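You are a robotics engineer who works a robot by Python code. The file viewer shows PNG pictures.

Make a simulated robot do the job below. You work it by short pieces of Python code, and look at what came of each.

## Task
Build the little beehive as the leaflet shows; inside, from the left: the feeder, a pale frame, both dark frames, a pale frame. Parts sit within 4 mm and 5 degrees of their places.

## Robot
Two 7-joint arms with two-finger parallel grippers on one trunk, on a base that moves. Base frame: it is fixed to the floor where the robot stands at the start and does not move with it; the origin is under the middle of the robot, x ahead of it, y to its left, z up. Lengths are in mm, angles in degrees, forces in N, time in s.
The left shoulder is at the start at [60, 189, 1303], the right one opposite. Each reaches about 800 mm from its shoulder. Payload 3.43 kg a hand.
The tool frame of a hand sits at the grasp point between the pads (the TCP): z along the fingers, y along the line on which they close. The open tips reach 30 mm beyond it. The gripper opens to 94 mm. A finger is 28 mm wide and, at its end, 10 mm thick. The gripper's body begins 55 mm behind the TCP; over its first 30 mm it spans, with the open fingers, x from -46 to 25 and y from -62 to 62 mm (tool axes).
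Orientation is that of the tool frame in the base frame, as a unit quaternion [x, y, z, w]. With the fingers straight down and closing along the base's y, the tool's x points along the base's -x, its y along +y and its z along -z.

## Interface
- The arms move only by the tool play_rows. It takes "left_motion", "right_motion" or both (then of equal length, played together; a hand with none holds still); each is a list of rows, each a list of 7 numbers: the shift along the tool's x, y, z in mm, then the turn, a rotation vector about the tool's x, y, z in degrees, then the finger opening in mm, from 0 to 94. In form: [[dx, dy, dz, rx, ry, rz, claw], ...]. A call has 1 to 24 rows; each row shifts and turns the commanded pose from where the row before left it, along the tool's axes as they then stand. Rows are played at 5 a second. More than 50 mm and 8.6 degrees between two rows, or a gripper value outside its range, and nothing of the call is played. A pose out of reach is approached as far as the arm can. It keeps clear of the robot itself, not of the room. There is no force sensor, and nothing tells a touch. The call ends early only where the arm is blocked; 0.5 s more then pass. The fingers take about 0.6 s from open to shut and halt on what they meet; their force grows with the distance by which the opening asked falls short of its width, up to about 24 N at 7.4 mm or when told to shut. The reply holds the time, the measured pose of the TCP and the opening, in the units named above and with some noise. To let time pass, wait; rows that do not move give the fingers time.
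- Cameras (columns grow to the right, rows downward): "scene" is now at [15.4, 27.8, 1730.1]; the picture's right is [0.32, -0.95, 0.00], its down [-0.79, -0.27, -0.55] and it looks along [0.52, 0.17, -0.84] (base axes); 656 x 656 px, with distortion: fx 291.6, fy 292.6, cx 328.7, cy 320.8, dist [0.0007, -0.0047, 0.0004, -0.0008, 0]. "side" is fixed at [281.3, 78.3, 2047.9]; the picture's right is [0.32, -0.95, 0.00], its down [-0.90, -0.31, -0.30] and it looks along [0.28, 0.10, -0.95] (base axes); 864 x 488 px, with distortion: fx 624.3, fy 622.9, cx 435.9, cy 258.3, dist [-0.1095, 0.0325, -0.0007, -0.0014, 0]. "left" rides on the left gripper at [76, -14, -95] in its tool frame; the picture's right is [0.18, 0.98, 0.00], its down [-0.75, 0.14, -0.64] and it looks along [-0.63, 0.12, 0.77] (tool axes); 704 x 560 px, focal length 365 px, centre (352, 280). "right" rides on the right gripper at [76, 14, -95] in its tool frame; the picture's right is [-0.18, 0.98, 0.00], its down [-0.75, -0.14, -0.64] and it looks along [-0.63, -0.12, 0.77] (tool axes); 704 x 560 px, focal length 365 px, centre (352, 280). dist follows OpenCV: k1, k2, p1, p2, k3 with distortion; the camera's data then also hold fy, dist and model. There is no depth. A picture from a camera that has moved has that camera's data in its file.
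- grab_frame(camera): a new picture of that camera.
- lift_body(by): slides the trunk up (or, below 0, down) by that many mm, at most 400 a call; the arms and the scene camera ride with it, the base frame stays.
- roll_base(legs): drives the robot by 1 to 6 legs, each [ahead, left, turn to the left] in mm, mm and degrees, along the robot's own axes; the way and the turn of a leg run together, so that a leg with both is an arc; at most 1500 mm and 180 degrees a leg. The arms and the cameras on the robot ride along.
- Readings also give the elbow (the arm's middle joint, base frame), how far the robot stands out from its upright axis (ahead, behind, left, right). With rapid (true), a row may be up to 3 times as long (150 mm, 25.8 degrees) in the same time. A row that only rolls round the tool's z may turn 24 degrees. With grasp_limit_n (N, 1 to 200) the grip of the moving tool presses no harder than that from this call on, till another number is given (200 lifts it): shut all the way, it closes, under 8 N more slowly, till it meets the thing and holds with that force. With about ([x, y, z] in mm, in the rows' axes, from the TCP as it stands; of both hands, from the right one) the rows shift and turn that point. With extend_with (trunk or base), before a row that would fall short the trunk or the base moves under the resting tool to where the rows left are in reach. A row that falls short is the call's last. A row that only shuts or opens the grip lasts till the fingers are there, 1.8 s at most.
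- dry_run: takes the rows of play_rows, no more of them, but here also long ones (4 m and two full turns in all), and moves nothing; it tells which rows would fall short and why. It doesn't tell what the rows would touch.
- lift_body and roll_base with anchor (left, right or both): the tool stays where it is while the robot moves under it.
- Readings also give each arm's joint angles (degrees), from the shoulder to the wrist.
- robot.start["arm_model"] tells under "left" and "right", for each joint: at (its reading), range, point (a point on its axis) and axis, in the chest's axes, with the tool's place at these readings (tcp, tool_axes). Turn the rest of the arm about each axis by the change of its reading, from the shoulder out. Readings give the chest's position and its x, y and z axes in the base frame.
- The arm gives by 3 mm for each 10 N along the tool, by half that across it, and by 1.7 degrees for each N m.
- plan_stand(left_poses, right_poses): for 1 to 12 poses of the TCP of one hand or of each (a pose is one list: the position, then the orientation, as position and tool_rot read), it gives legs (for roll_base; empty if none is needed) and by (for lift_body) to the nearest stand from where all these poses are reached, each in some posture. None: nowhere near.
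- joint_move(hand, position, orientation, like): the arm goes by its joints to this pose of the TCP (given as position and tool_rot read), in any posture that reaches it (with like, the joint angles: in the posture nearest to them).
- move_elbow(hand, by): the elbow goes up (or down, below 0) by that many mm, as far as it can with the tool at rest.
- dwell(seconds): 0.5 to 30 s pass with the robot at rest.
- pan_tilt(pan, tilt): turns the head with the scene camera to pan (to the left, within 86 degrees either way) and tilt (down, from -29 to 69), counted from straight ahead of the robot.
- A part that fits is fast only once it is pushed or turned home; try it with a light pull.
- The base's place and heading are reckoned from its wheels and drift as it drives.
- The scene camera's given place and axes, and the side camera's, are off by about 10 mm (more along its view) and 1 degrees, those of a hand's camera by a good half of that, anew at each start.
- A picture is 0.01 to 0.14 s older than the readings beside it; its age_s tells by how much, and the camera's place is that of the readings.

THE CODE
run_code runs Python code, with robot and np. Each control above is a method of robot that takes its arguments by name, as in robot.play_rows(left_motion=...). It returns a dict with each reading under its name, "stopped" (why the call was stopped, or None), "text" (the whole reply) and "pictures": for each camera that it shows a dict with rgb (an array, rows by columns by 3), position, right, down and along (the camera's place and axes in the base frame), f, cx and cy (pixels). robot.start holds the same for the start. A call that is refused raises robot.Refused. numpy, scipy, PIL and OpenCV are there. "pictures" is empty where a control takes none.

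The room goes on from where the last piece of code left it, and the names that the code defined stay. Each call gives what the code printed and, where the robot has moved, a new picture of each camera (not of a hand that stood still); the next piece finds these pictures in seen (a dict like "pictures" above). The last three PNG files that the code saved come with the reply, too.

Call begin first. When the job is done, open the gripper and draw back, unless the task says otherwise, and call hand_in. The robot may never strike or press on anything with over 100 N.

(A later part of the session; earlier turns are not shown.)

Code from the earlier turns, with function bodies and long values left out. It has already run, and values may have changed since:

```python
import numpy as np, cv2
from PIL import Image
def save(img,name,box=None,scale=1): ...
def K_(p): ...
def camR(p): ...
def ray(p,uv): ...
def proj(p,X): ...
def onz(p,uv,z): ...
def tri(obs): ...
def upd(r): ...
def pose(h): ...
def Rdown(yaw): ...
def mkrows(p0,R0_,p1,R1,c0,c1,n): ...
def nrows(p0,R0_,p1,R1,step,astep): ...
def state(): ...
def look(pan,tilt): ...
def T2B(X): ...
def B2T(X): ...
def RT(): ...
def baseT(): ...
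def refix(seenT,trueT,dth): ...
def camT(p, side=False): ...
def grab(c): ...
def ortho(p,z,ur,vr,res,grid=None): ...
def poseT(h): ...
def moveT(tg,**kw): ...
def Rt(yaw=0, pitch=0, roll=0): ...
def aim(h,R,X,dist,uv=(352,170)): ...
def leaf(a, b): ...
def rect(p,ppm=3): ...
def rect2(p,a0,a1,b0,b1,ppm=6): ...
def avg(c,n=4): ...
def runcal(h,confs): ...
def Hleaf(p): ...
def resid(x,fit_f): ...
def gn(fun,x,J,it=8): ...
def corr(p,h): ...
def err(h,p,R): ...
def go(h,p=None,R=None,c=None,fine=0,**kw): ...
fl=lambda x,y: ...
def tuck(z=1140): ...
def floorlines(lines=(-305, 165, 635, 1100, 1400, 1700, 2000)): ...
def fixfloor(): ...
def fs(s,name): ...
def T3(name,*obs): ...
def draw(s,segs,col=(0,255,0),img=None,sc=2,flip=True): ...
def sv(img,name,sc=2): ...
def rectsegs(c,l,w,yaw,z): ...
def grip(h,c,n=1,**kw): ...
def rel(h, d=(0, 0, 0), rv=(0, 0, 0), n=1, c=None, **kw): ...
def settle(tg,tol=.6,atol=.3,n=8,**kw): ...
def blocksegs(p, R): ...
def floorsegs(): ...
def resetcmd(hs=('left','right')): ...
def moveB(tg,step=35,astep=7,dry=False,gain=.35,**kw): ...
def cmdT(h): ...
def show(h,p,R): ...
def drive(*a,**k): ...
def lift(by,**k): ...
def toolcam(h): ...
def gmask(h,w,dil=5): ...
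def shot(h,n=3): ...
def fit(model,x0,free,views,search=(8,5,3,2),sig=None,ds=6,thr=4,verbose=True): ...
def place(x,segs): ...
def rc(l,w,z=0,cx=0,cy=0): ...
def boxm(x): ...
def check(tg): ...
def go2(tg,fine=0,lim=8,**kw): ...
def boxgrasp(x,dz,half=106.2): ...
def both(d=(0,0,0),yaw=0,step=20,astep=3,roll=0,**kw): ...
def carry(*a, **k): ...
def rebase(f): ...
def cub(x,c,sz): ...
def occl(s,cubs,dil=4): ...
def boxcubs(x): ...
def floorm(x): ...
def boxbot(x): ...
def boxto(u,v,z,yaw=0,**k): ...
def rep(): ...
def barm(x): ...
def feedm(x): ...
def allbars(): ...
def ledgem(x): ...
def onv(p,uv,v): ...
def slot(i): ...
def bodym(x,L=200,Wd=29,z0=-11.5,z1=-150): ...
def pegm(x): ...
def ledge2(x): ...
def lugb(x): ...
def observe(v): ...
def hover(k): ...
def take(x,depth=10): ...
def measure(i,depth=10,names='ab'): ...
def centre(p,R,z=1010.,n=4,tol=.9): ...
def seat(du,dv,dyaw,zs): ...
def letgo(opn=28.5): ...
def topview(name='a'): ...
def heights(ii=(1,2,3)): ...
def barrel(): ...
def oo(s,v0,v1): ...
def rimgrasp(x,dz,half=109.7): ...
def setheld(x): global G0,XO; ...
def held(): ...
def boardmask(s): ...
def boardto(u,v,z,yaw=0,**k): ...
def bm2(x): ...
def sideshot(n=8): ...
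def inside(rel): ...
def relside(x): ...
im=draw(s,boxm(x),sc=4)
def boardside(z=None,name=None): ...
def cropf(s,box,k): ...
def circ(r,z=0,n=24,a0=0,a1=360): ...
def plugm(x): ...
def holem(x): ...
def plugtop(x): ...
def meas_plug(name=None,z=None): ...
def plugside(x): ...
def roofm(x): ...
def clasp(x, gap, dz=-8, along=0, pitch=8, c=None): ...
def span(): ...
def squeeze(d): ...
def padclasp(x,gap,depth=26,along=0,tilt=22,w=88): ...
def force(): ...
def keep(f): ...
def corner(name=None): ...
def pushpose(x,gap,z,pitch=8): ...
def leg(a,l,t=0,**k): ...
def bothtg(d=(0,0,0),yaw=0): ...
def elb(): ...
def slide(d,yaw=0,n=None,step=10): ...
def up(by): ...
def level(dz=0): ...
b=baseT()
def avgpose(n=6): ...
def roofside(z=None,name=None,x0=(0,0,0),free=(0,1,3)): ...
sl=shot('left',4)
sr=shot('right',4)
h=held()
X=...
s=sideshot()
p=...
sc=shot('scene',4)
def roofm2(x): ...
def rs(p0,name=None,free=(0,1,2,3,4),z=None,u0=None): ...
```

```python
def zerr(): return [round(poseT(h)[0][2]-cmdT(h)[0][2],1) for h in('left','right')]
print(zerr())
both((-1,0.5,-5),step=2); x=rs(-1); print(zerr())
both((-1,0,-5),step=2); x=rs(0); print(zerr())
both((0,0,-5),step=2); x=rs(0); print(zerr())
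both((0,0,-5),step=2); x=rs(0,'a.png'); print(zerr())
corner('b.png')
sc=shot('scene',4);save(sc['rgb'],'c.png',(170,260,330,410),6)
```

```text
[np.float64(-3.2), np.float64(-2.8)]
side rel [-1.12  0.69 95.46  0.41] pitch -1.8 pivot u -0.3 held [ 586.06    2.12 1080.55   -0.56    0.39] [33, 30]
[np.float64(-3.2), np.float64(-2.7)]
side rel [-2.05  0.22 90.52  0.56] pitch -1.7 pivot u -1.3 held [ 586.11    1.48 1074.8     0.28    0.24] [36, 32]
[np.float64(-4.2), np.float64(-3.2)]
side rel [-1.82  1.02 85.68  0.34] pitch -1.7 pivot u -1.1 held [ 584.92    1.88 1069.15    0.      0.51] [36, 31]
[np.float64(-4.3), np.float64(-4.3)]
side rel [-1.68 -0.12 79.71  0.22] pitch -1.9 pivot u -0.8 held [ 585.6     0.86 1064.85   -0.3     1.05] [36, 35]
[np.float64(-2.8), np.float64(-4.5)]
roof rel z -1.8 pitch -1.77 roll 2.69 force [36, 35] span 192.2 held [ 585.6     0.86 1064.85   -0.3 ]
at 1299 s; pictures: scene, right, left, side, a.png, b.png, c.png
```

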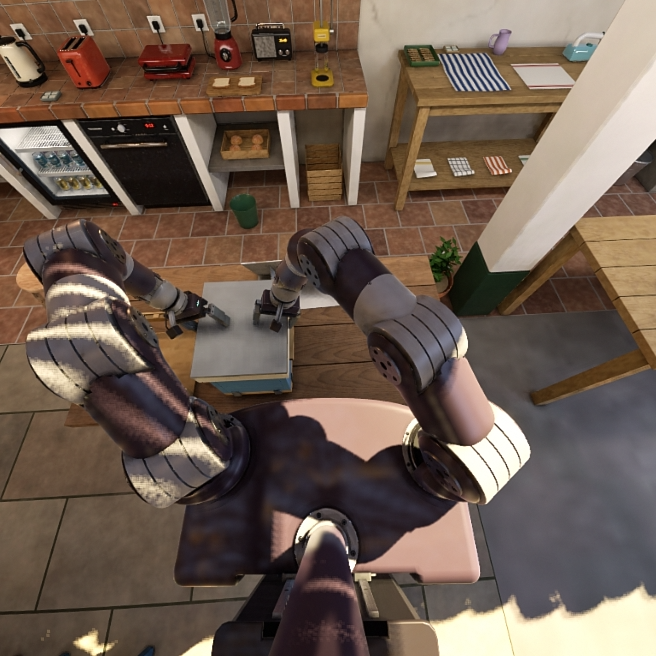

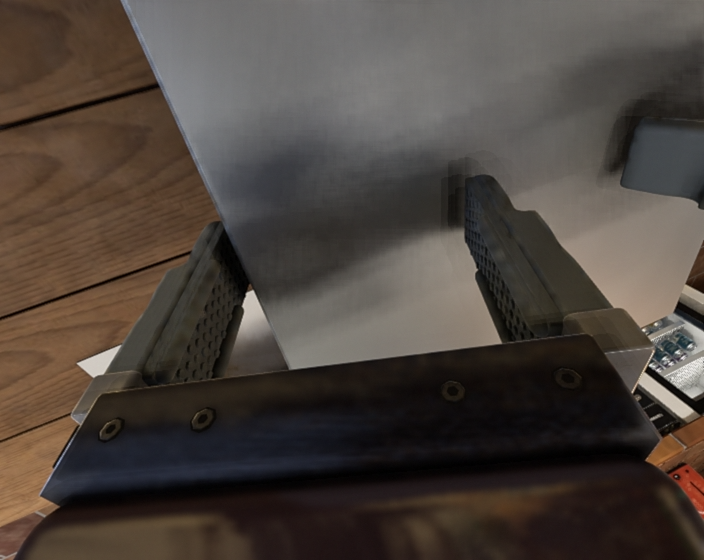

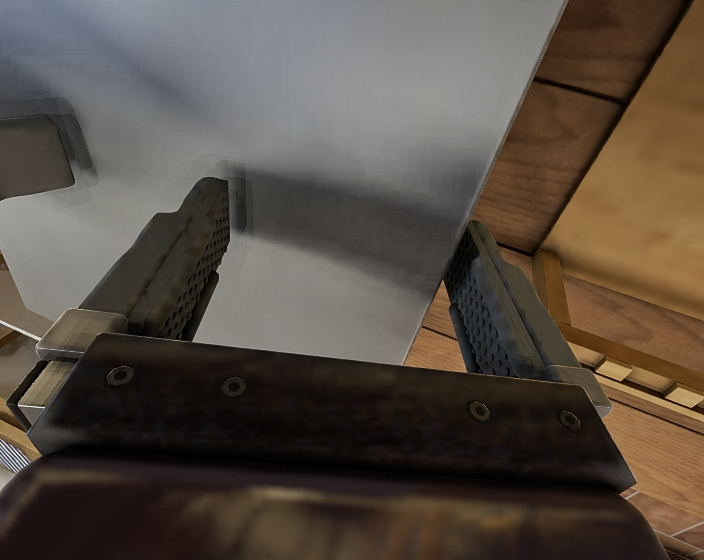

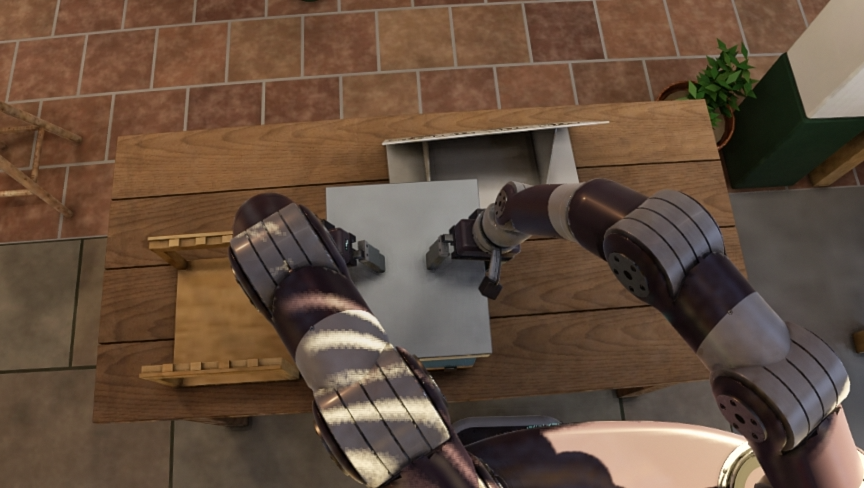

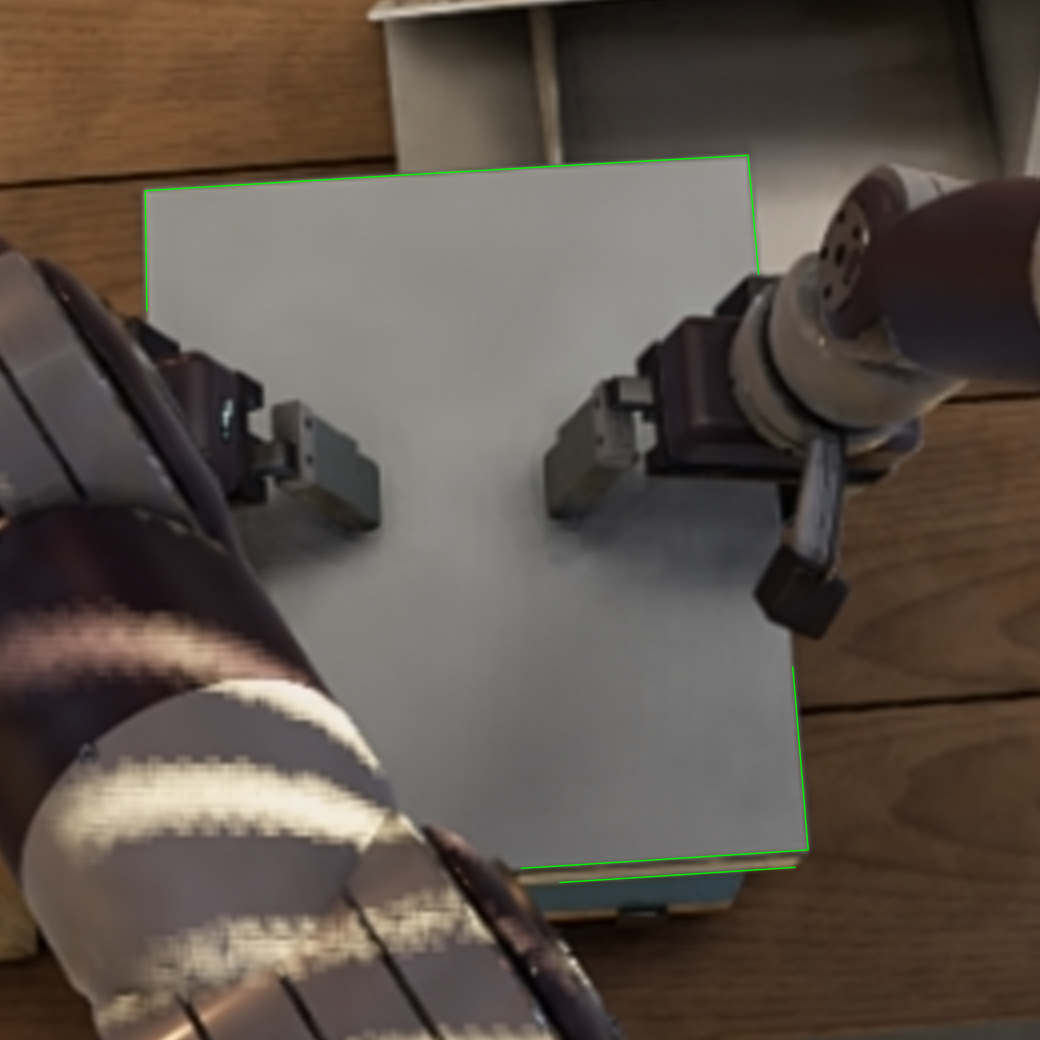

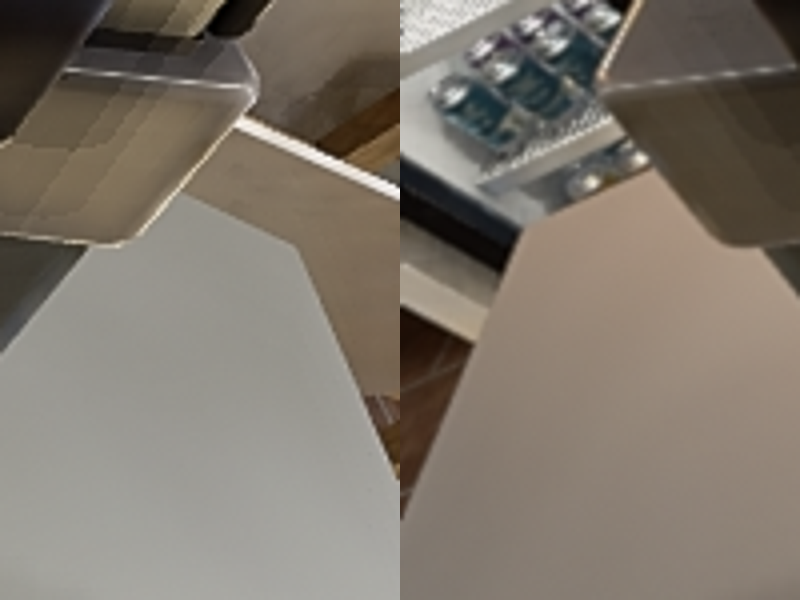

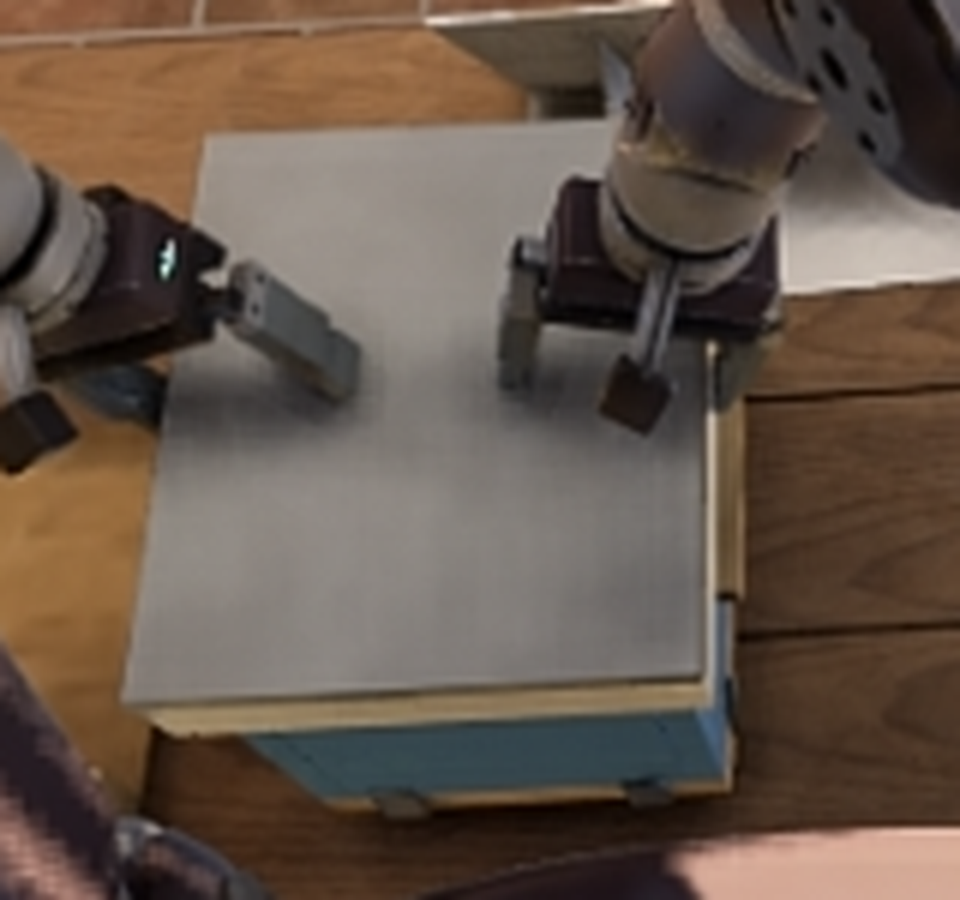

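```python
for i in range(10):
    both((0,0,-5 if i<6 else -2.5),step=2); x=rs(-1,'a.png'); z=zerr(); print(z)
    if np.mean(z)>-0.5 or min(force())<20: break
corner('b.png')
sc=shot('scene',4);save(sc['rgb'],'c.png',(170,260,330,410),6)
```

```text
side rel [-0.98 -0.05 74.98  0.21] pitch -1.0 pivot u -0.5 held [ 586.27    1.06 1059.85    0.03    0.51] [36, 35]
[np.float64(-3.7), np.float64(-3.6)]
side rel [-0.09 -0.26 69.51  0.16] pitch 0.2 pivot u -0.2 held [ 585.09    1.93 1055.25   -0.03   -0.39] [36, 35]
[np.float64(-4.8), np.float64(-1.7)]
side rel [-0.96  0.12 66.12  0.34] pitch 1.2 pivot u -1.5 held [ 585.13    1.01 1050.9    -0.4     0.  ] [36, 34]
[np.float64(-3.5), np.float64(-1.7)]
side rel [-0.47 -0.04 60.29  0.26] pitch 1.7 pivot u -1.2 held [ 585.76    0.44 1045.3    -0.4    -0.35] [36, 35]
[np.float64(-4.7), np.float64(-1.7)]
side rel [ 0.59 -0.42 55.19  0.18] pitch 3.1 pivot u -0.7 held [ 585.85    0.77 1040.05   -0.37    0.09] [36, 34]
[np.float64(-4.2), np.float64(-2.7)]
side rel [-1.02 -0.35 48.99  0.32] pitch 1.0 pivot u -1.5 held [ 585.64    1.5  1034.9    -0.25   -0.23] [36, 34]
[np.float64(-4.8), np.float64(-2.3)]
side rel [-0.87 -0.26 47.1   0.35] pitch 1.4 pivot u -1.5 held [ 585.55    0.43 1032.8    -0.04   -0.41] [36, 34]
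[np.float64(-4.8), np.float64(-1.6)]
side rel [-1.3  -0.2  44.81  0.39] pitch 1.2 pivot u -1.8 held [ 584.84    1.07 1030.35   -0.6    -0.44] [35, 32]
[np.float64(-4.8), np.float64(-1.5)]
side rel [-1.27 -0.37 43.94  0.3 ] pitch 1.2 pivot u -1.8 held [ 585.26    1.09 1029.15   -0.52    0.15] [30, 32]
[np.float64(-2.5), np.float64(-1.2)]
side rel [-1.26 -0.35 44.04  0.29] pitch 1.2 pivot u -1.8 held [ 585.4     1.1  1028.8    -0.68    0.06] [30, 29]
[np.float64(-0.5), np.float64(1.1)]
roof rel z 1.1 pitch 0.06 roll 0.61 force [30, 29] span 193.3 held [ 585.4     1.1  1028.8    -0.68]
at 1307 s; pictures: scene, right, left, side, a.png, b.png, c.png
```

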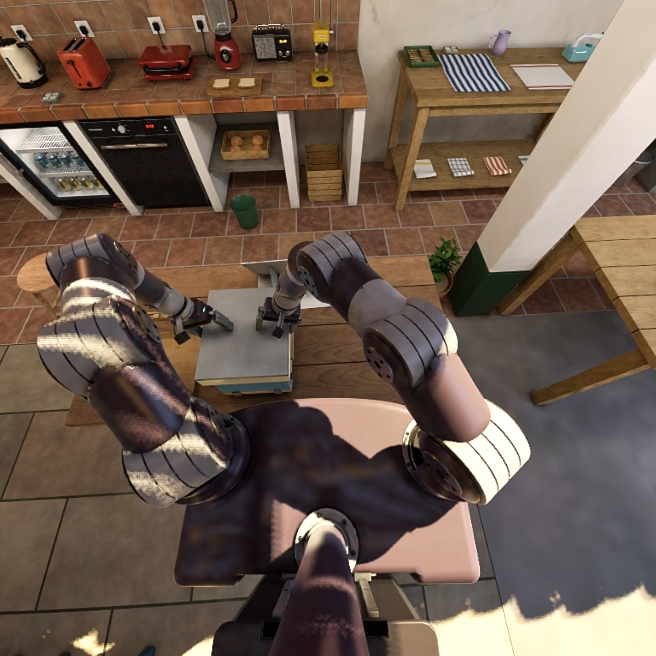

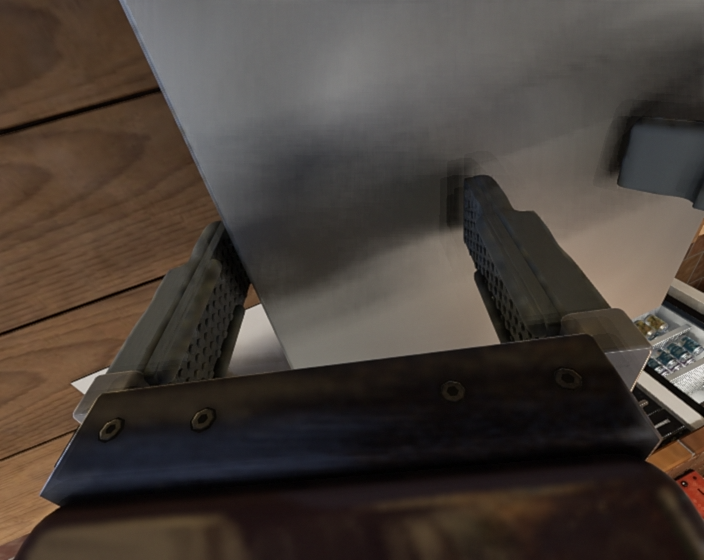

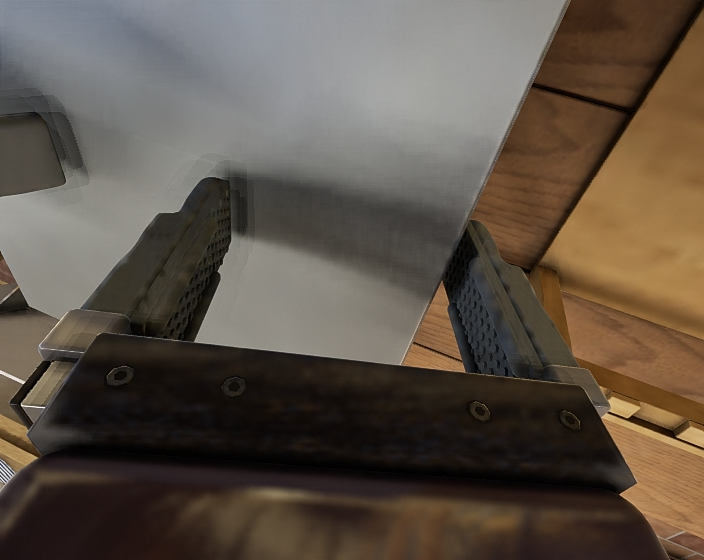

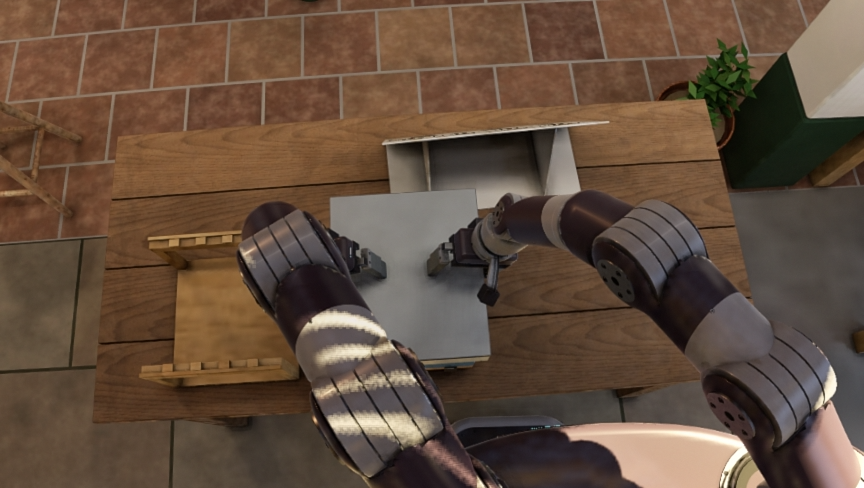

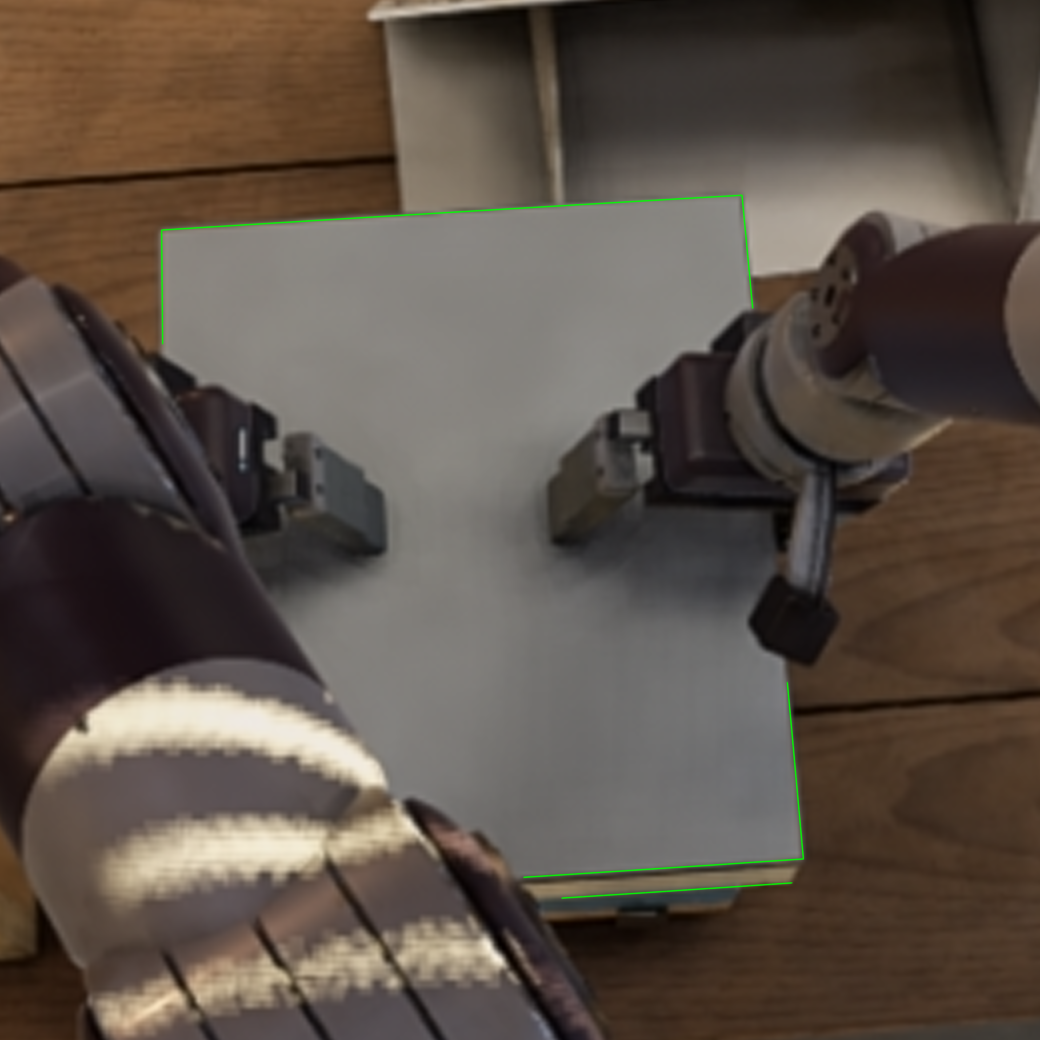

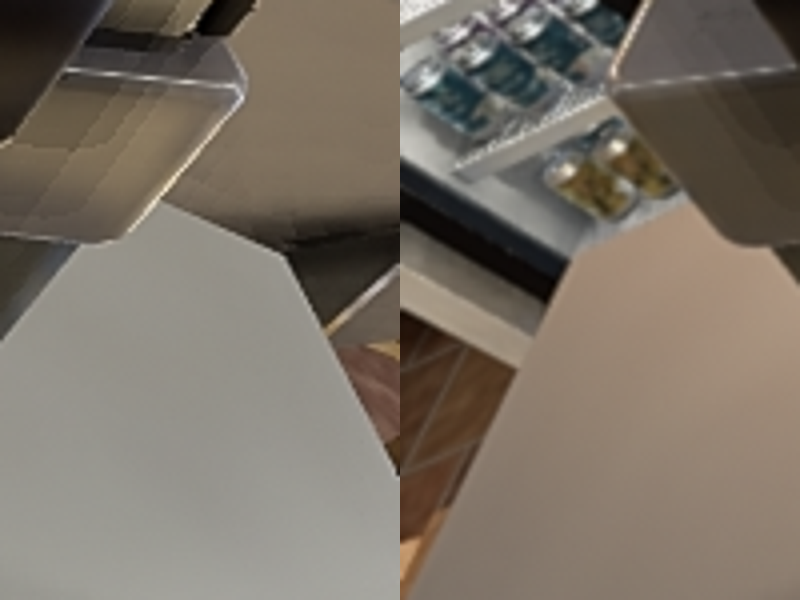

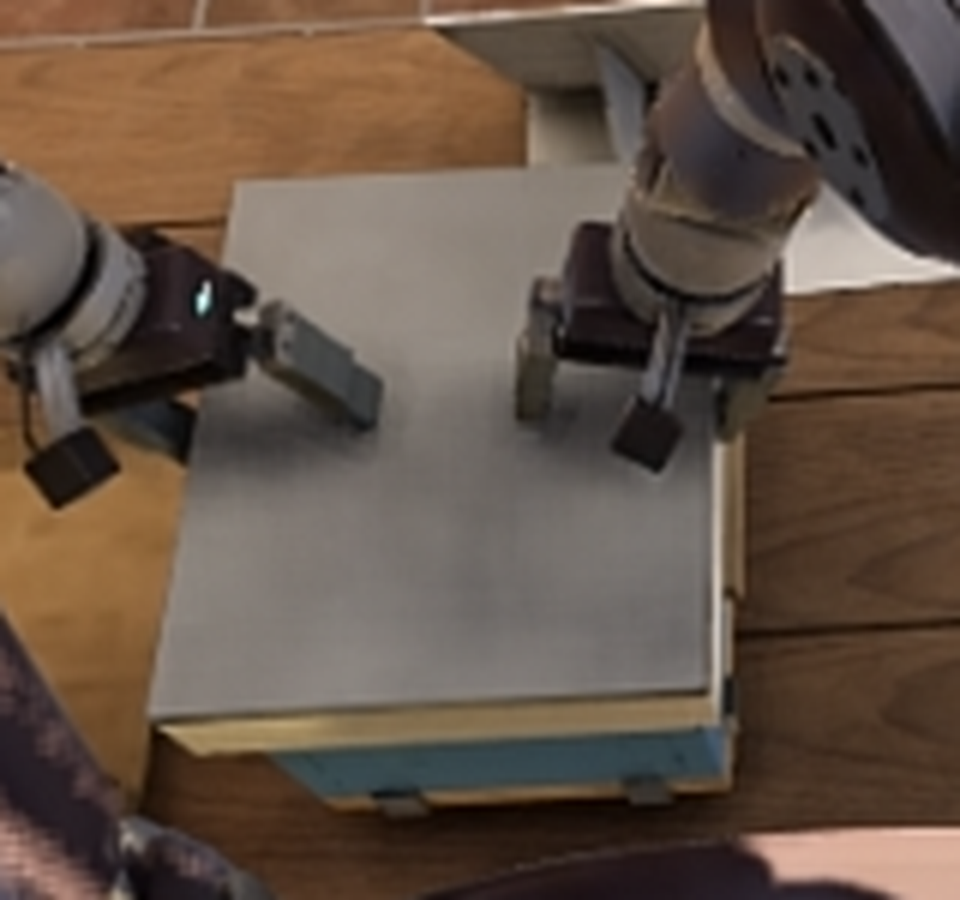

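```python
for d in (-3,-3,-3,-4,-5):
    squeeze(d); print(force(),float(span()[0]))
rs(1)
resetcmd()
go2({h:(cmdT(h)[0]+[0,0,50],cmdT(h)[1],None) for h in('left','right')},step=10)
go2({h:(cmdT(h)[0]+[-40,0,70],cmdT(h)[1],None) for h in('left','right')},step=20)
go2({'left':([470,100,1220],Rt(0),None),'right':([470,-130,1220],Rt(0),None)})
V=[shot('left',4),shot('right',4)]
X=fit(roofm,[584,1,1029,0,0,0,300,260],[0,1,2,3],V,search=(5,3,2),ds=4)
for s in V: fit(roofm,X,[0,1,3],[s],search=(3,2),ds=4)
sv(draw(V[0],roofm(X)),'a.png');sv(draw(V[1],roofm(X)),'b.png')
```

```text
[23, 23] 195.2
[15, 14] 195.6
[10, 8] 198.0
[2, 0] 203.0
[2, 0] 213.0
side rel [-1.3  -0.29 44.04  0.32] pitch 1.2 pivot u -1.8 held [ 584.89   -1.06 1026.9     0.09   -1.07] [2, 0]
fit [ 583.88    2.66 1028.37    0.23    0.      0.    300.    260.  ] n 390 inl 327 med 0.29
fit [ 583.99    2.91 1028.37    0.3     0.      0.    300.    260.  ] n 213 inl 193 med 0.06
fit [ 582.69    2.27 1028.37    0.36    0.      0.    300.    260.  ] n 180 inl 158 med 0.23
at 1316 s; pictures: scene, right, left, side, a.png, b.png
```

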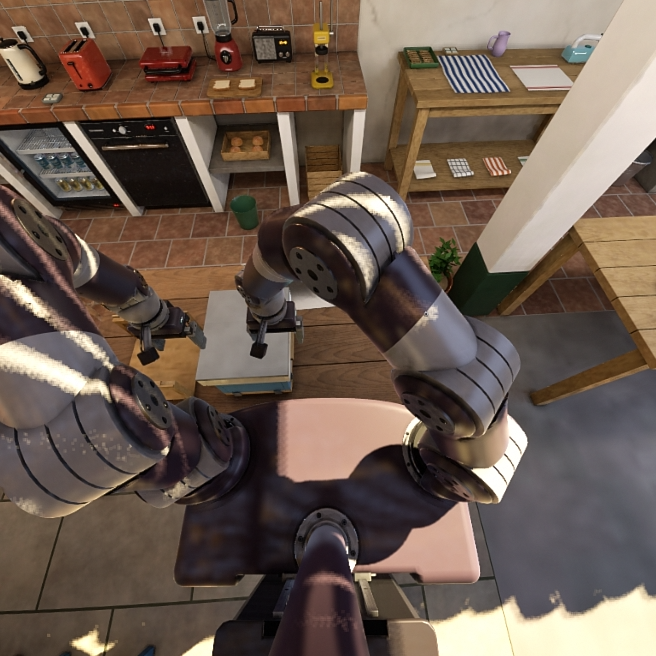

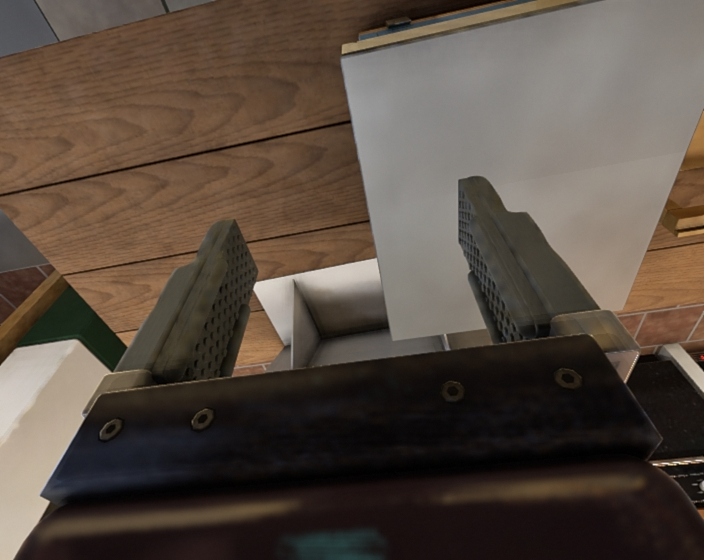

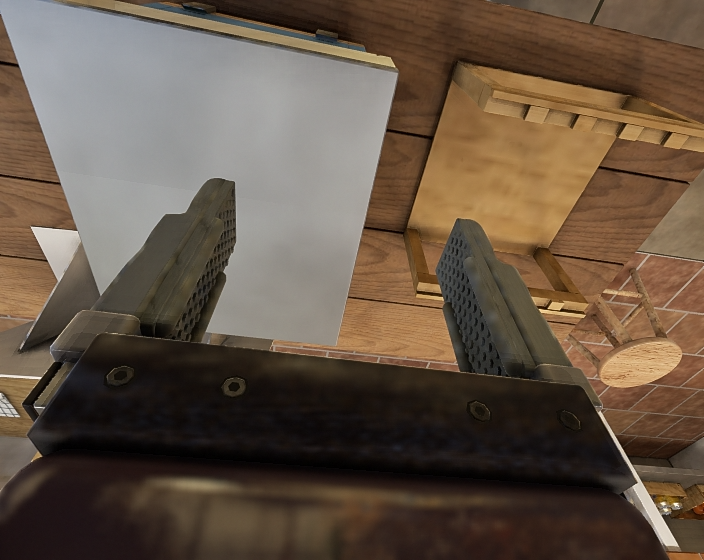

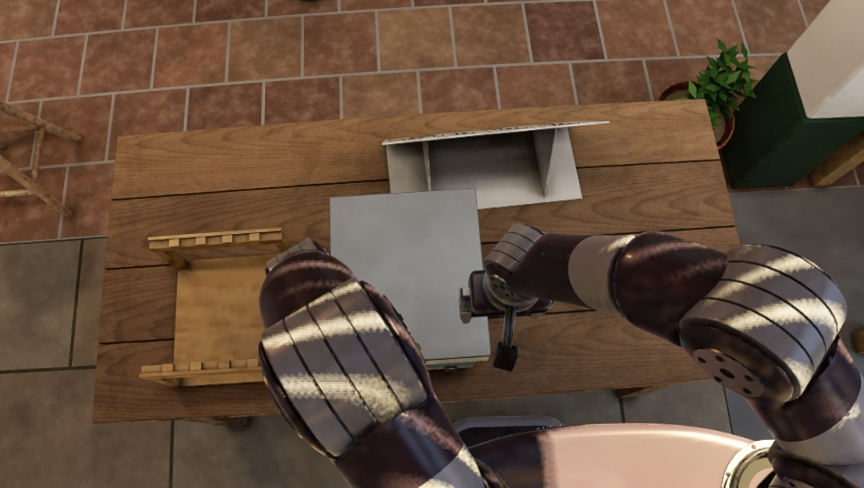

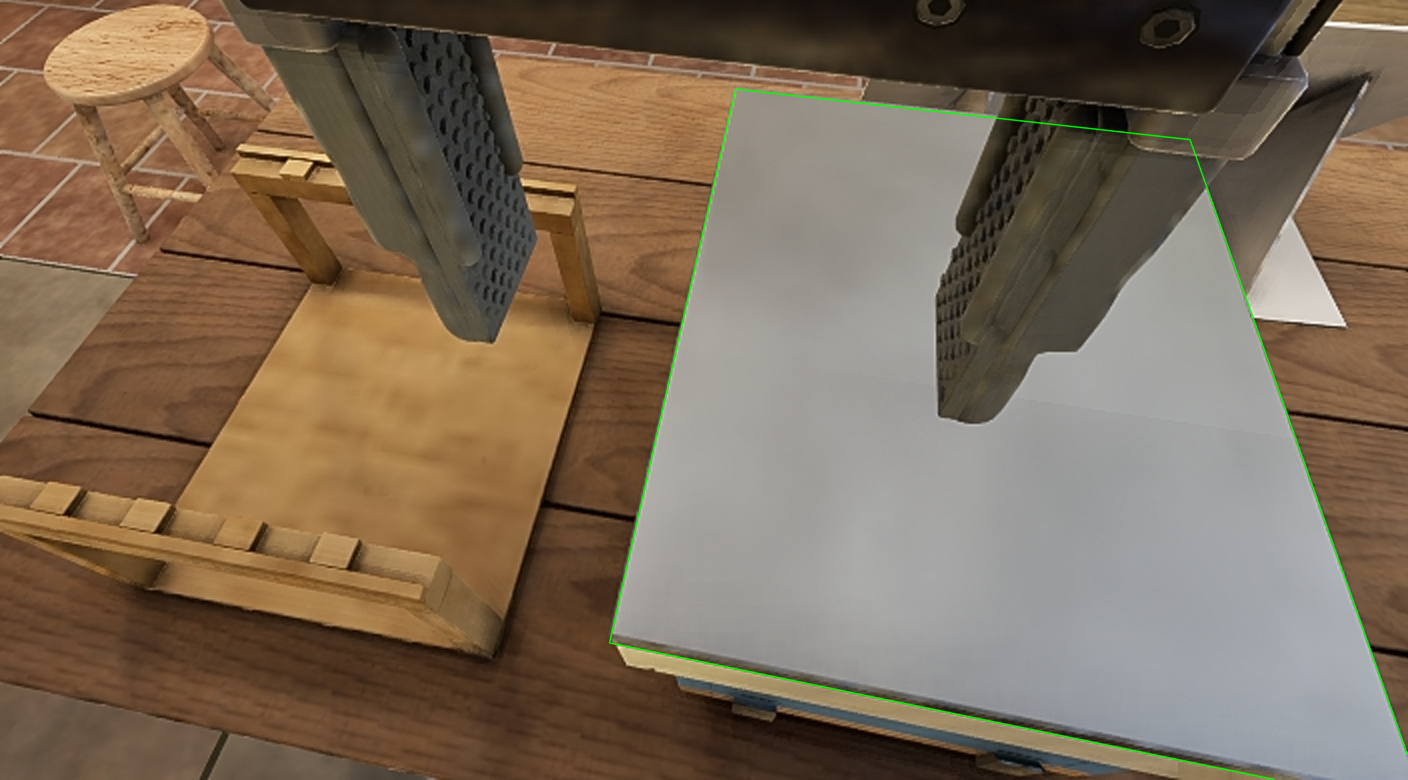

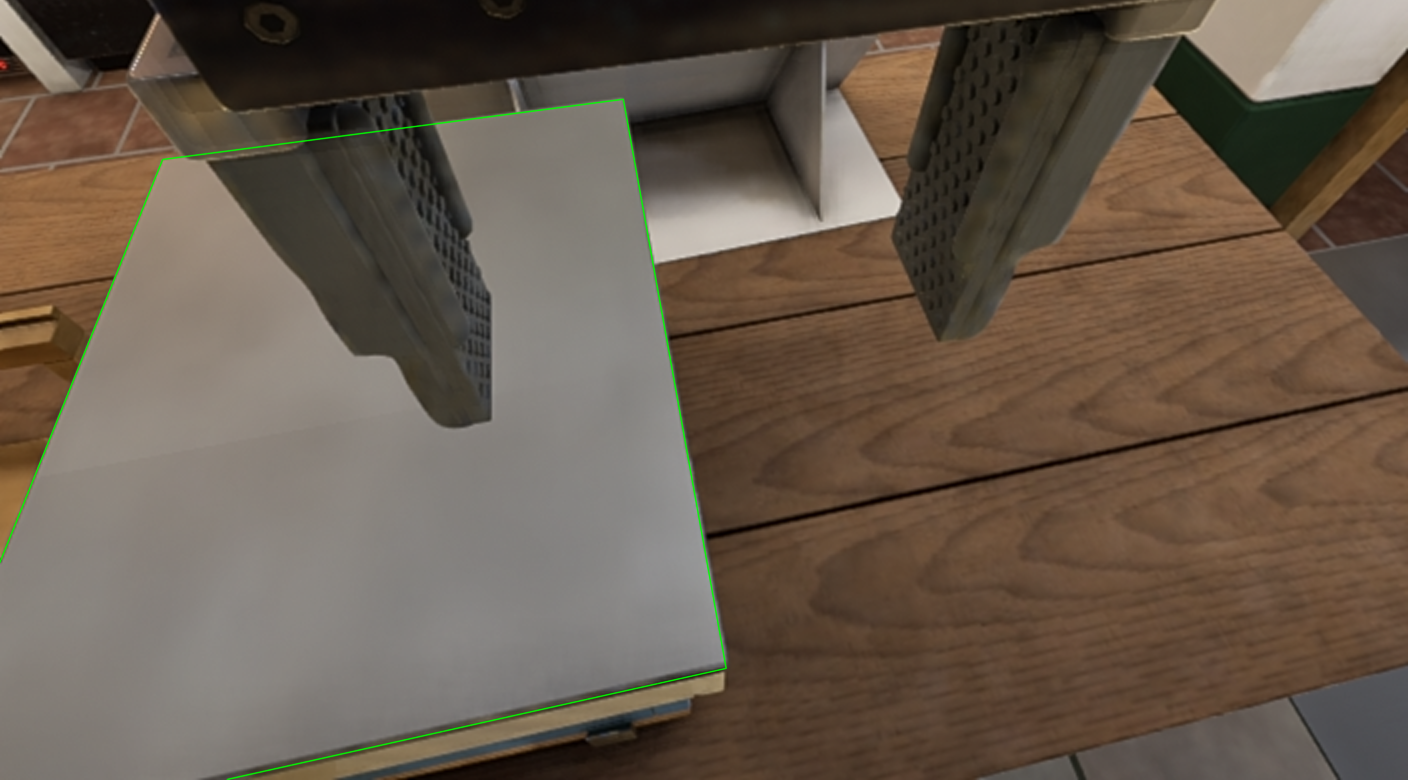

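```python
go('left',[440,60,1230],Rt(0),94)
go('right',[480,-400,1130],Rt(0),94)
R=Rt(70,25)
print(check({'right':(np.array([490,-390,1030.]),R,94)}))
go('right',[490,-390,1030],R,94)
s=shot('right',4)
def roof3(x): return place(x,rc(300,260)+[((150,-130,-60),(-150,-130,-60))])
Y=fit(roof3,X,[0,1,2,3,4,5],V+[s],search=(3,2),ds=4)
sv(draw(s,roof3(Y)),'a.png'); fs(s,'b.png')
```

```text
(True, 'every row is in reach')
fit [ 583.72    2.7  1028.73    0.07   -0.36   -0.28  300.    260.  ] n 488 inl 404 med 0.32
at 1323 s; pictures: scene, right, left, side, a.png, b.png
```

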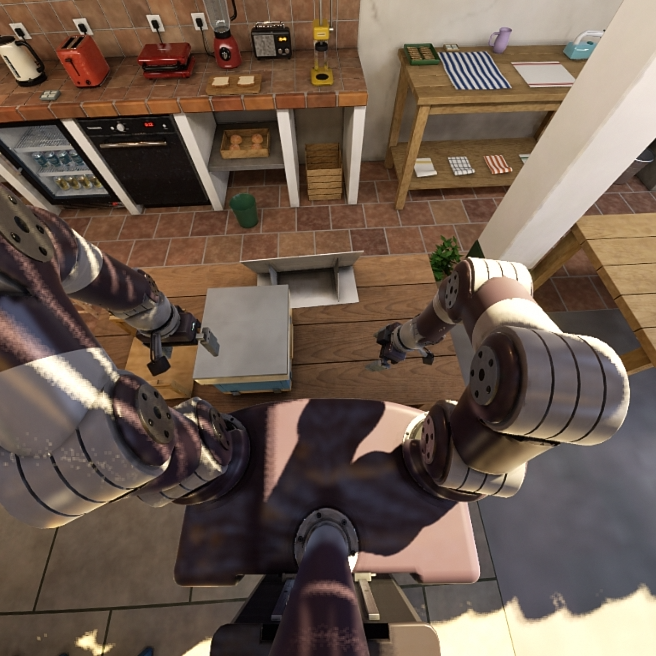

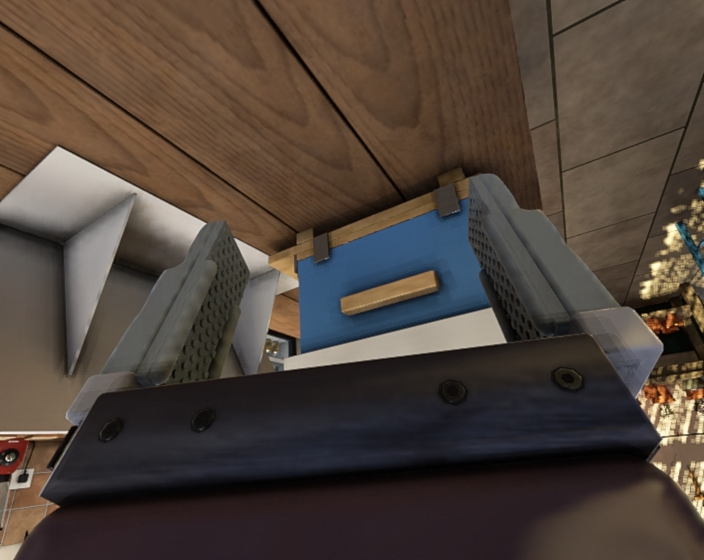

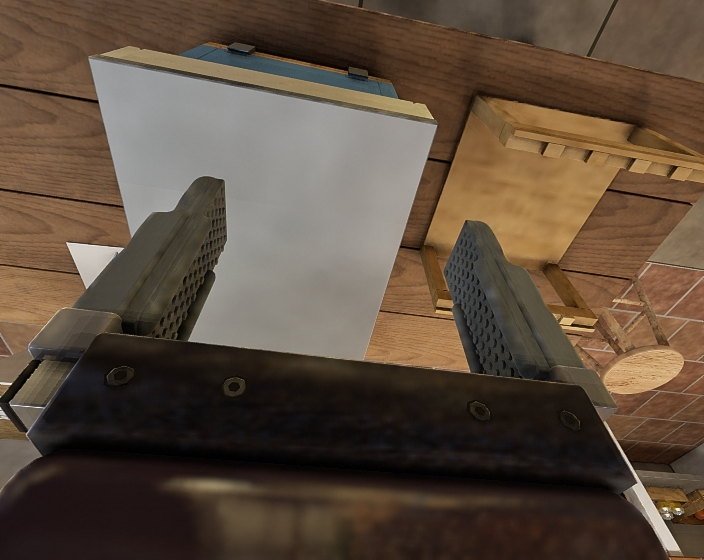

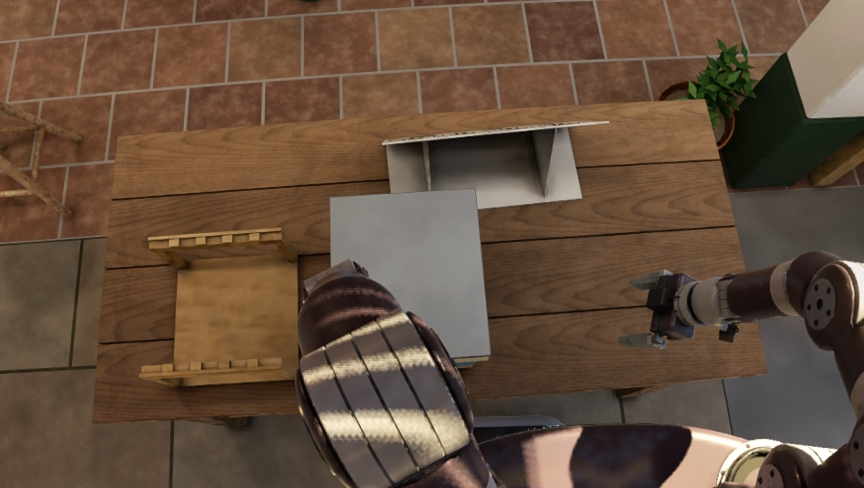

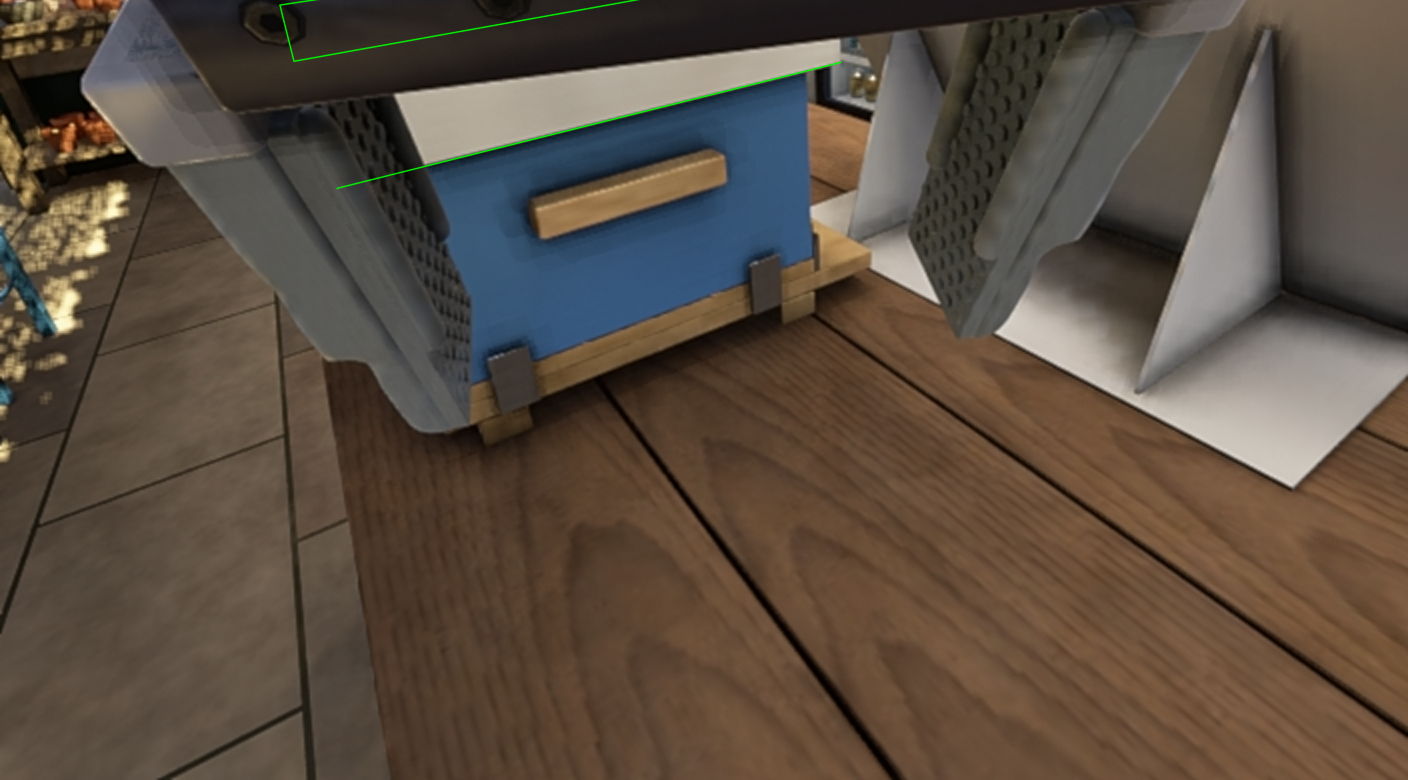

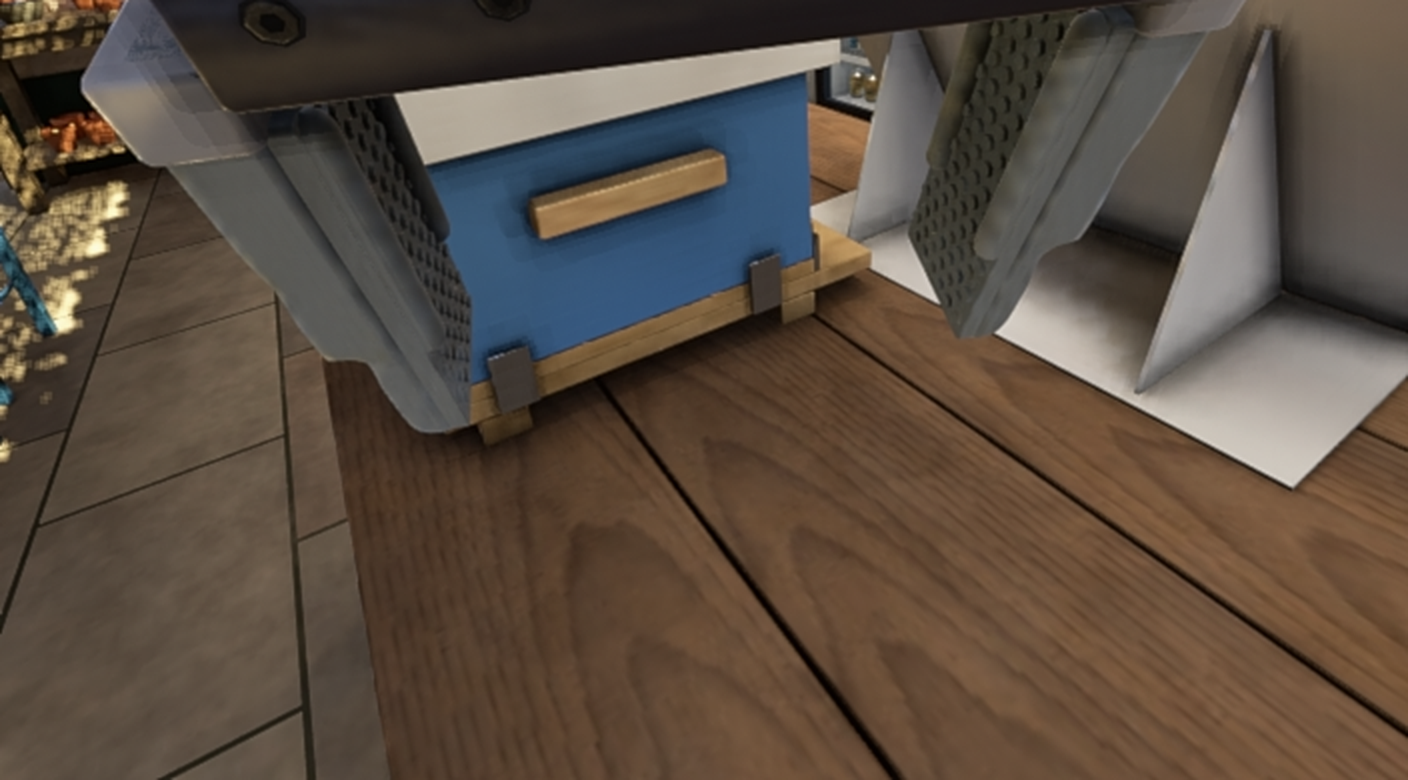

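```python
go('right',[480,-400,1150],Rt(0),94)
b=baseT()
go2({'left':([470,-50,1180],Rt(b[2]),94),'right':([460,-420,1180],Rt(b[2]),94)})
drive(0,-235)
tuck(1150)
upd(robot.dwell(seconds=3))
s=sideshot(12)
x=inside(np.r_[0,0,1028.5-993.5,0,0,0,300,260])
def roof4(x): return place(x,rc(x[6],x[7])+[((-x[6]/2,-x[7]/2,-60),(-x[6]/2,x[7]/2,-60))])
x=fit(roof4,x,[0,1,3,6,7],[s],ds=2,search=(2,1.5,1));print('roof rel. to box',relside(x))
im=draw(s,roof4(x),sc=4);Image.fromarray(im[140*4:400*4,290*4:550*4]).save('a.png')
state()
```

```text
Traceback (most recent call last):
  File "code187", line 1, in <module>
    go('right',[480,-400,1150],Rt(0),94)
    ~~^^^^^^^^^^^^^^^^^^^^^^^^^^^^^^^^^^
  File "code19", line 16, in go
    return go2({h:(p,R,c)},fine,**kw)
  File "code43", line 15, in go2
    if not ok: raise RuntimeError('dry run: '+t)
               ^^^^^^^^^^^^^^^^^^^^^^^^^^^^^^^^^
RuntimeError: dry run: right hand would fall short: row 11 (row 11: the arm can't take that pose from this posture; short by 8.0 mm and 5.0 degrees; another posture of the arm reaches the last pose; with extend_with the robot looks for a place from which the rows are in reach)
at 1323 s; pictures: scene, side
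```

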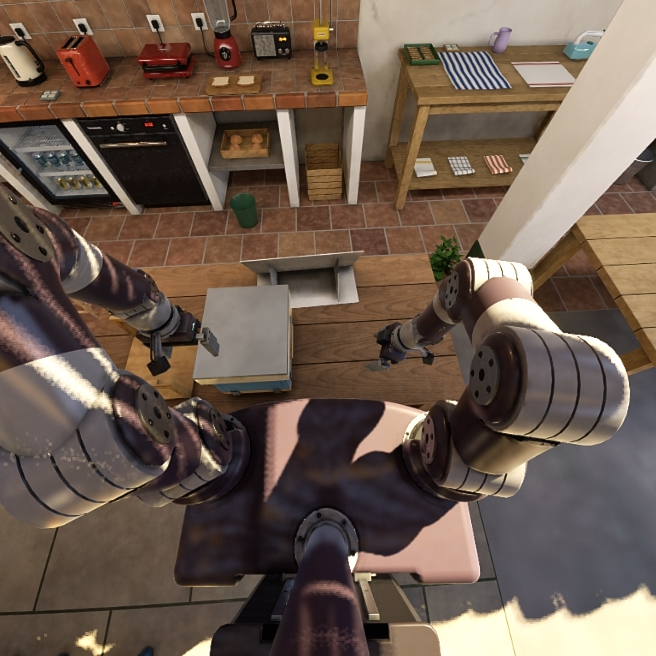

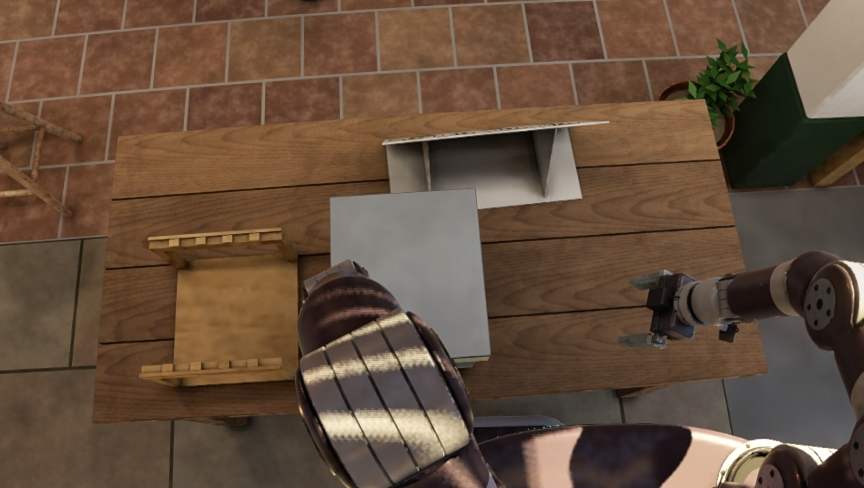

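```python
go('right',[470,-420,1150],Rt(50,20),94)
go('left',[470,-30,1200],Rt(0),94)
drive(-40,-235)
upd(robot.dwell(seconds=3))
s=sideshot(12)
x=inside(np.r_[0,0,1028.5-993.5,0,0,0,300,260])
def roof4(x): return place(x,rc(x[6],x[7])+[((-x[6]/2,-x[7]/2,-60),(-x[6]/2,x[7]/2,-60))])
x=fit(roof4,x,[0,1,3,6,7],[s],ds=2,search=(2,1.5,1));print('roof rel. to box',relside(x))
im=draw(s,roof4(x),sc=4);Image.fromarray(im[140*4:400*4,290*4:550*4]).save('a.png')
state()
```

```text
base T [ -42.34 -233.8    -2.93]
fit [ 592.59   -6.07 1014.75   -0.16    0.      0.    301.13  262.56] n 693 inl 693 med 0.22
roof rel. to box [ 0.6   0.11 35.    0.3 ]
left B [ 510.7  -52.  1199.7] T [ 277.76  -34.95 1199.7 ] grip 93.7 j [4.7, 2.1, 42.6, 119.2, 0.1, 16.2, -2.4]
right B [ 771.1 -341.6 1149.6] T [ 276.62 -424.4  1149.6 ] grip 94.0 j [11.1, -8.9, 74.6, 101.2, 77.8, 18.0, -139.7]
base [406.5, -414.2, 39.2] T [ -42.48 -233.67] out [387.0, 258.0, 272.0, 281.0] trunk [-980.0, 10.0] t 1330.6
at 1331 s; pictures: scene, right, left, side, a.png
```

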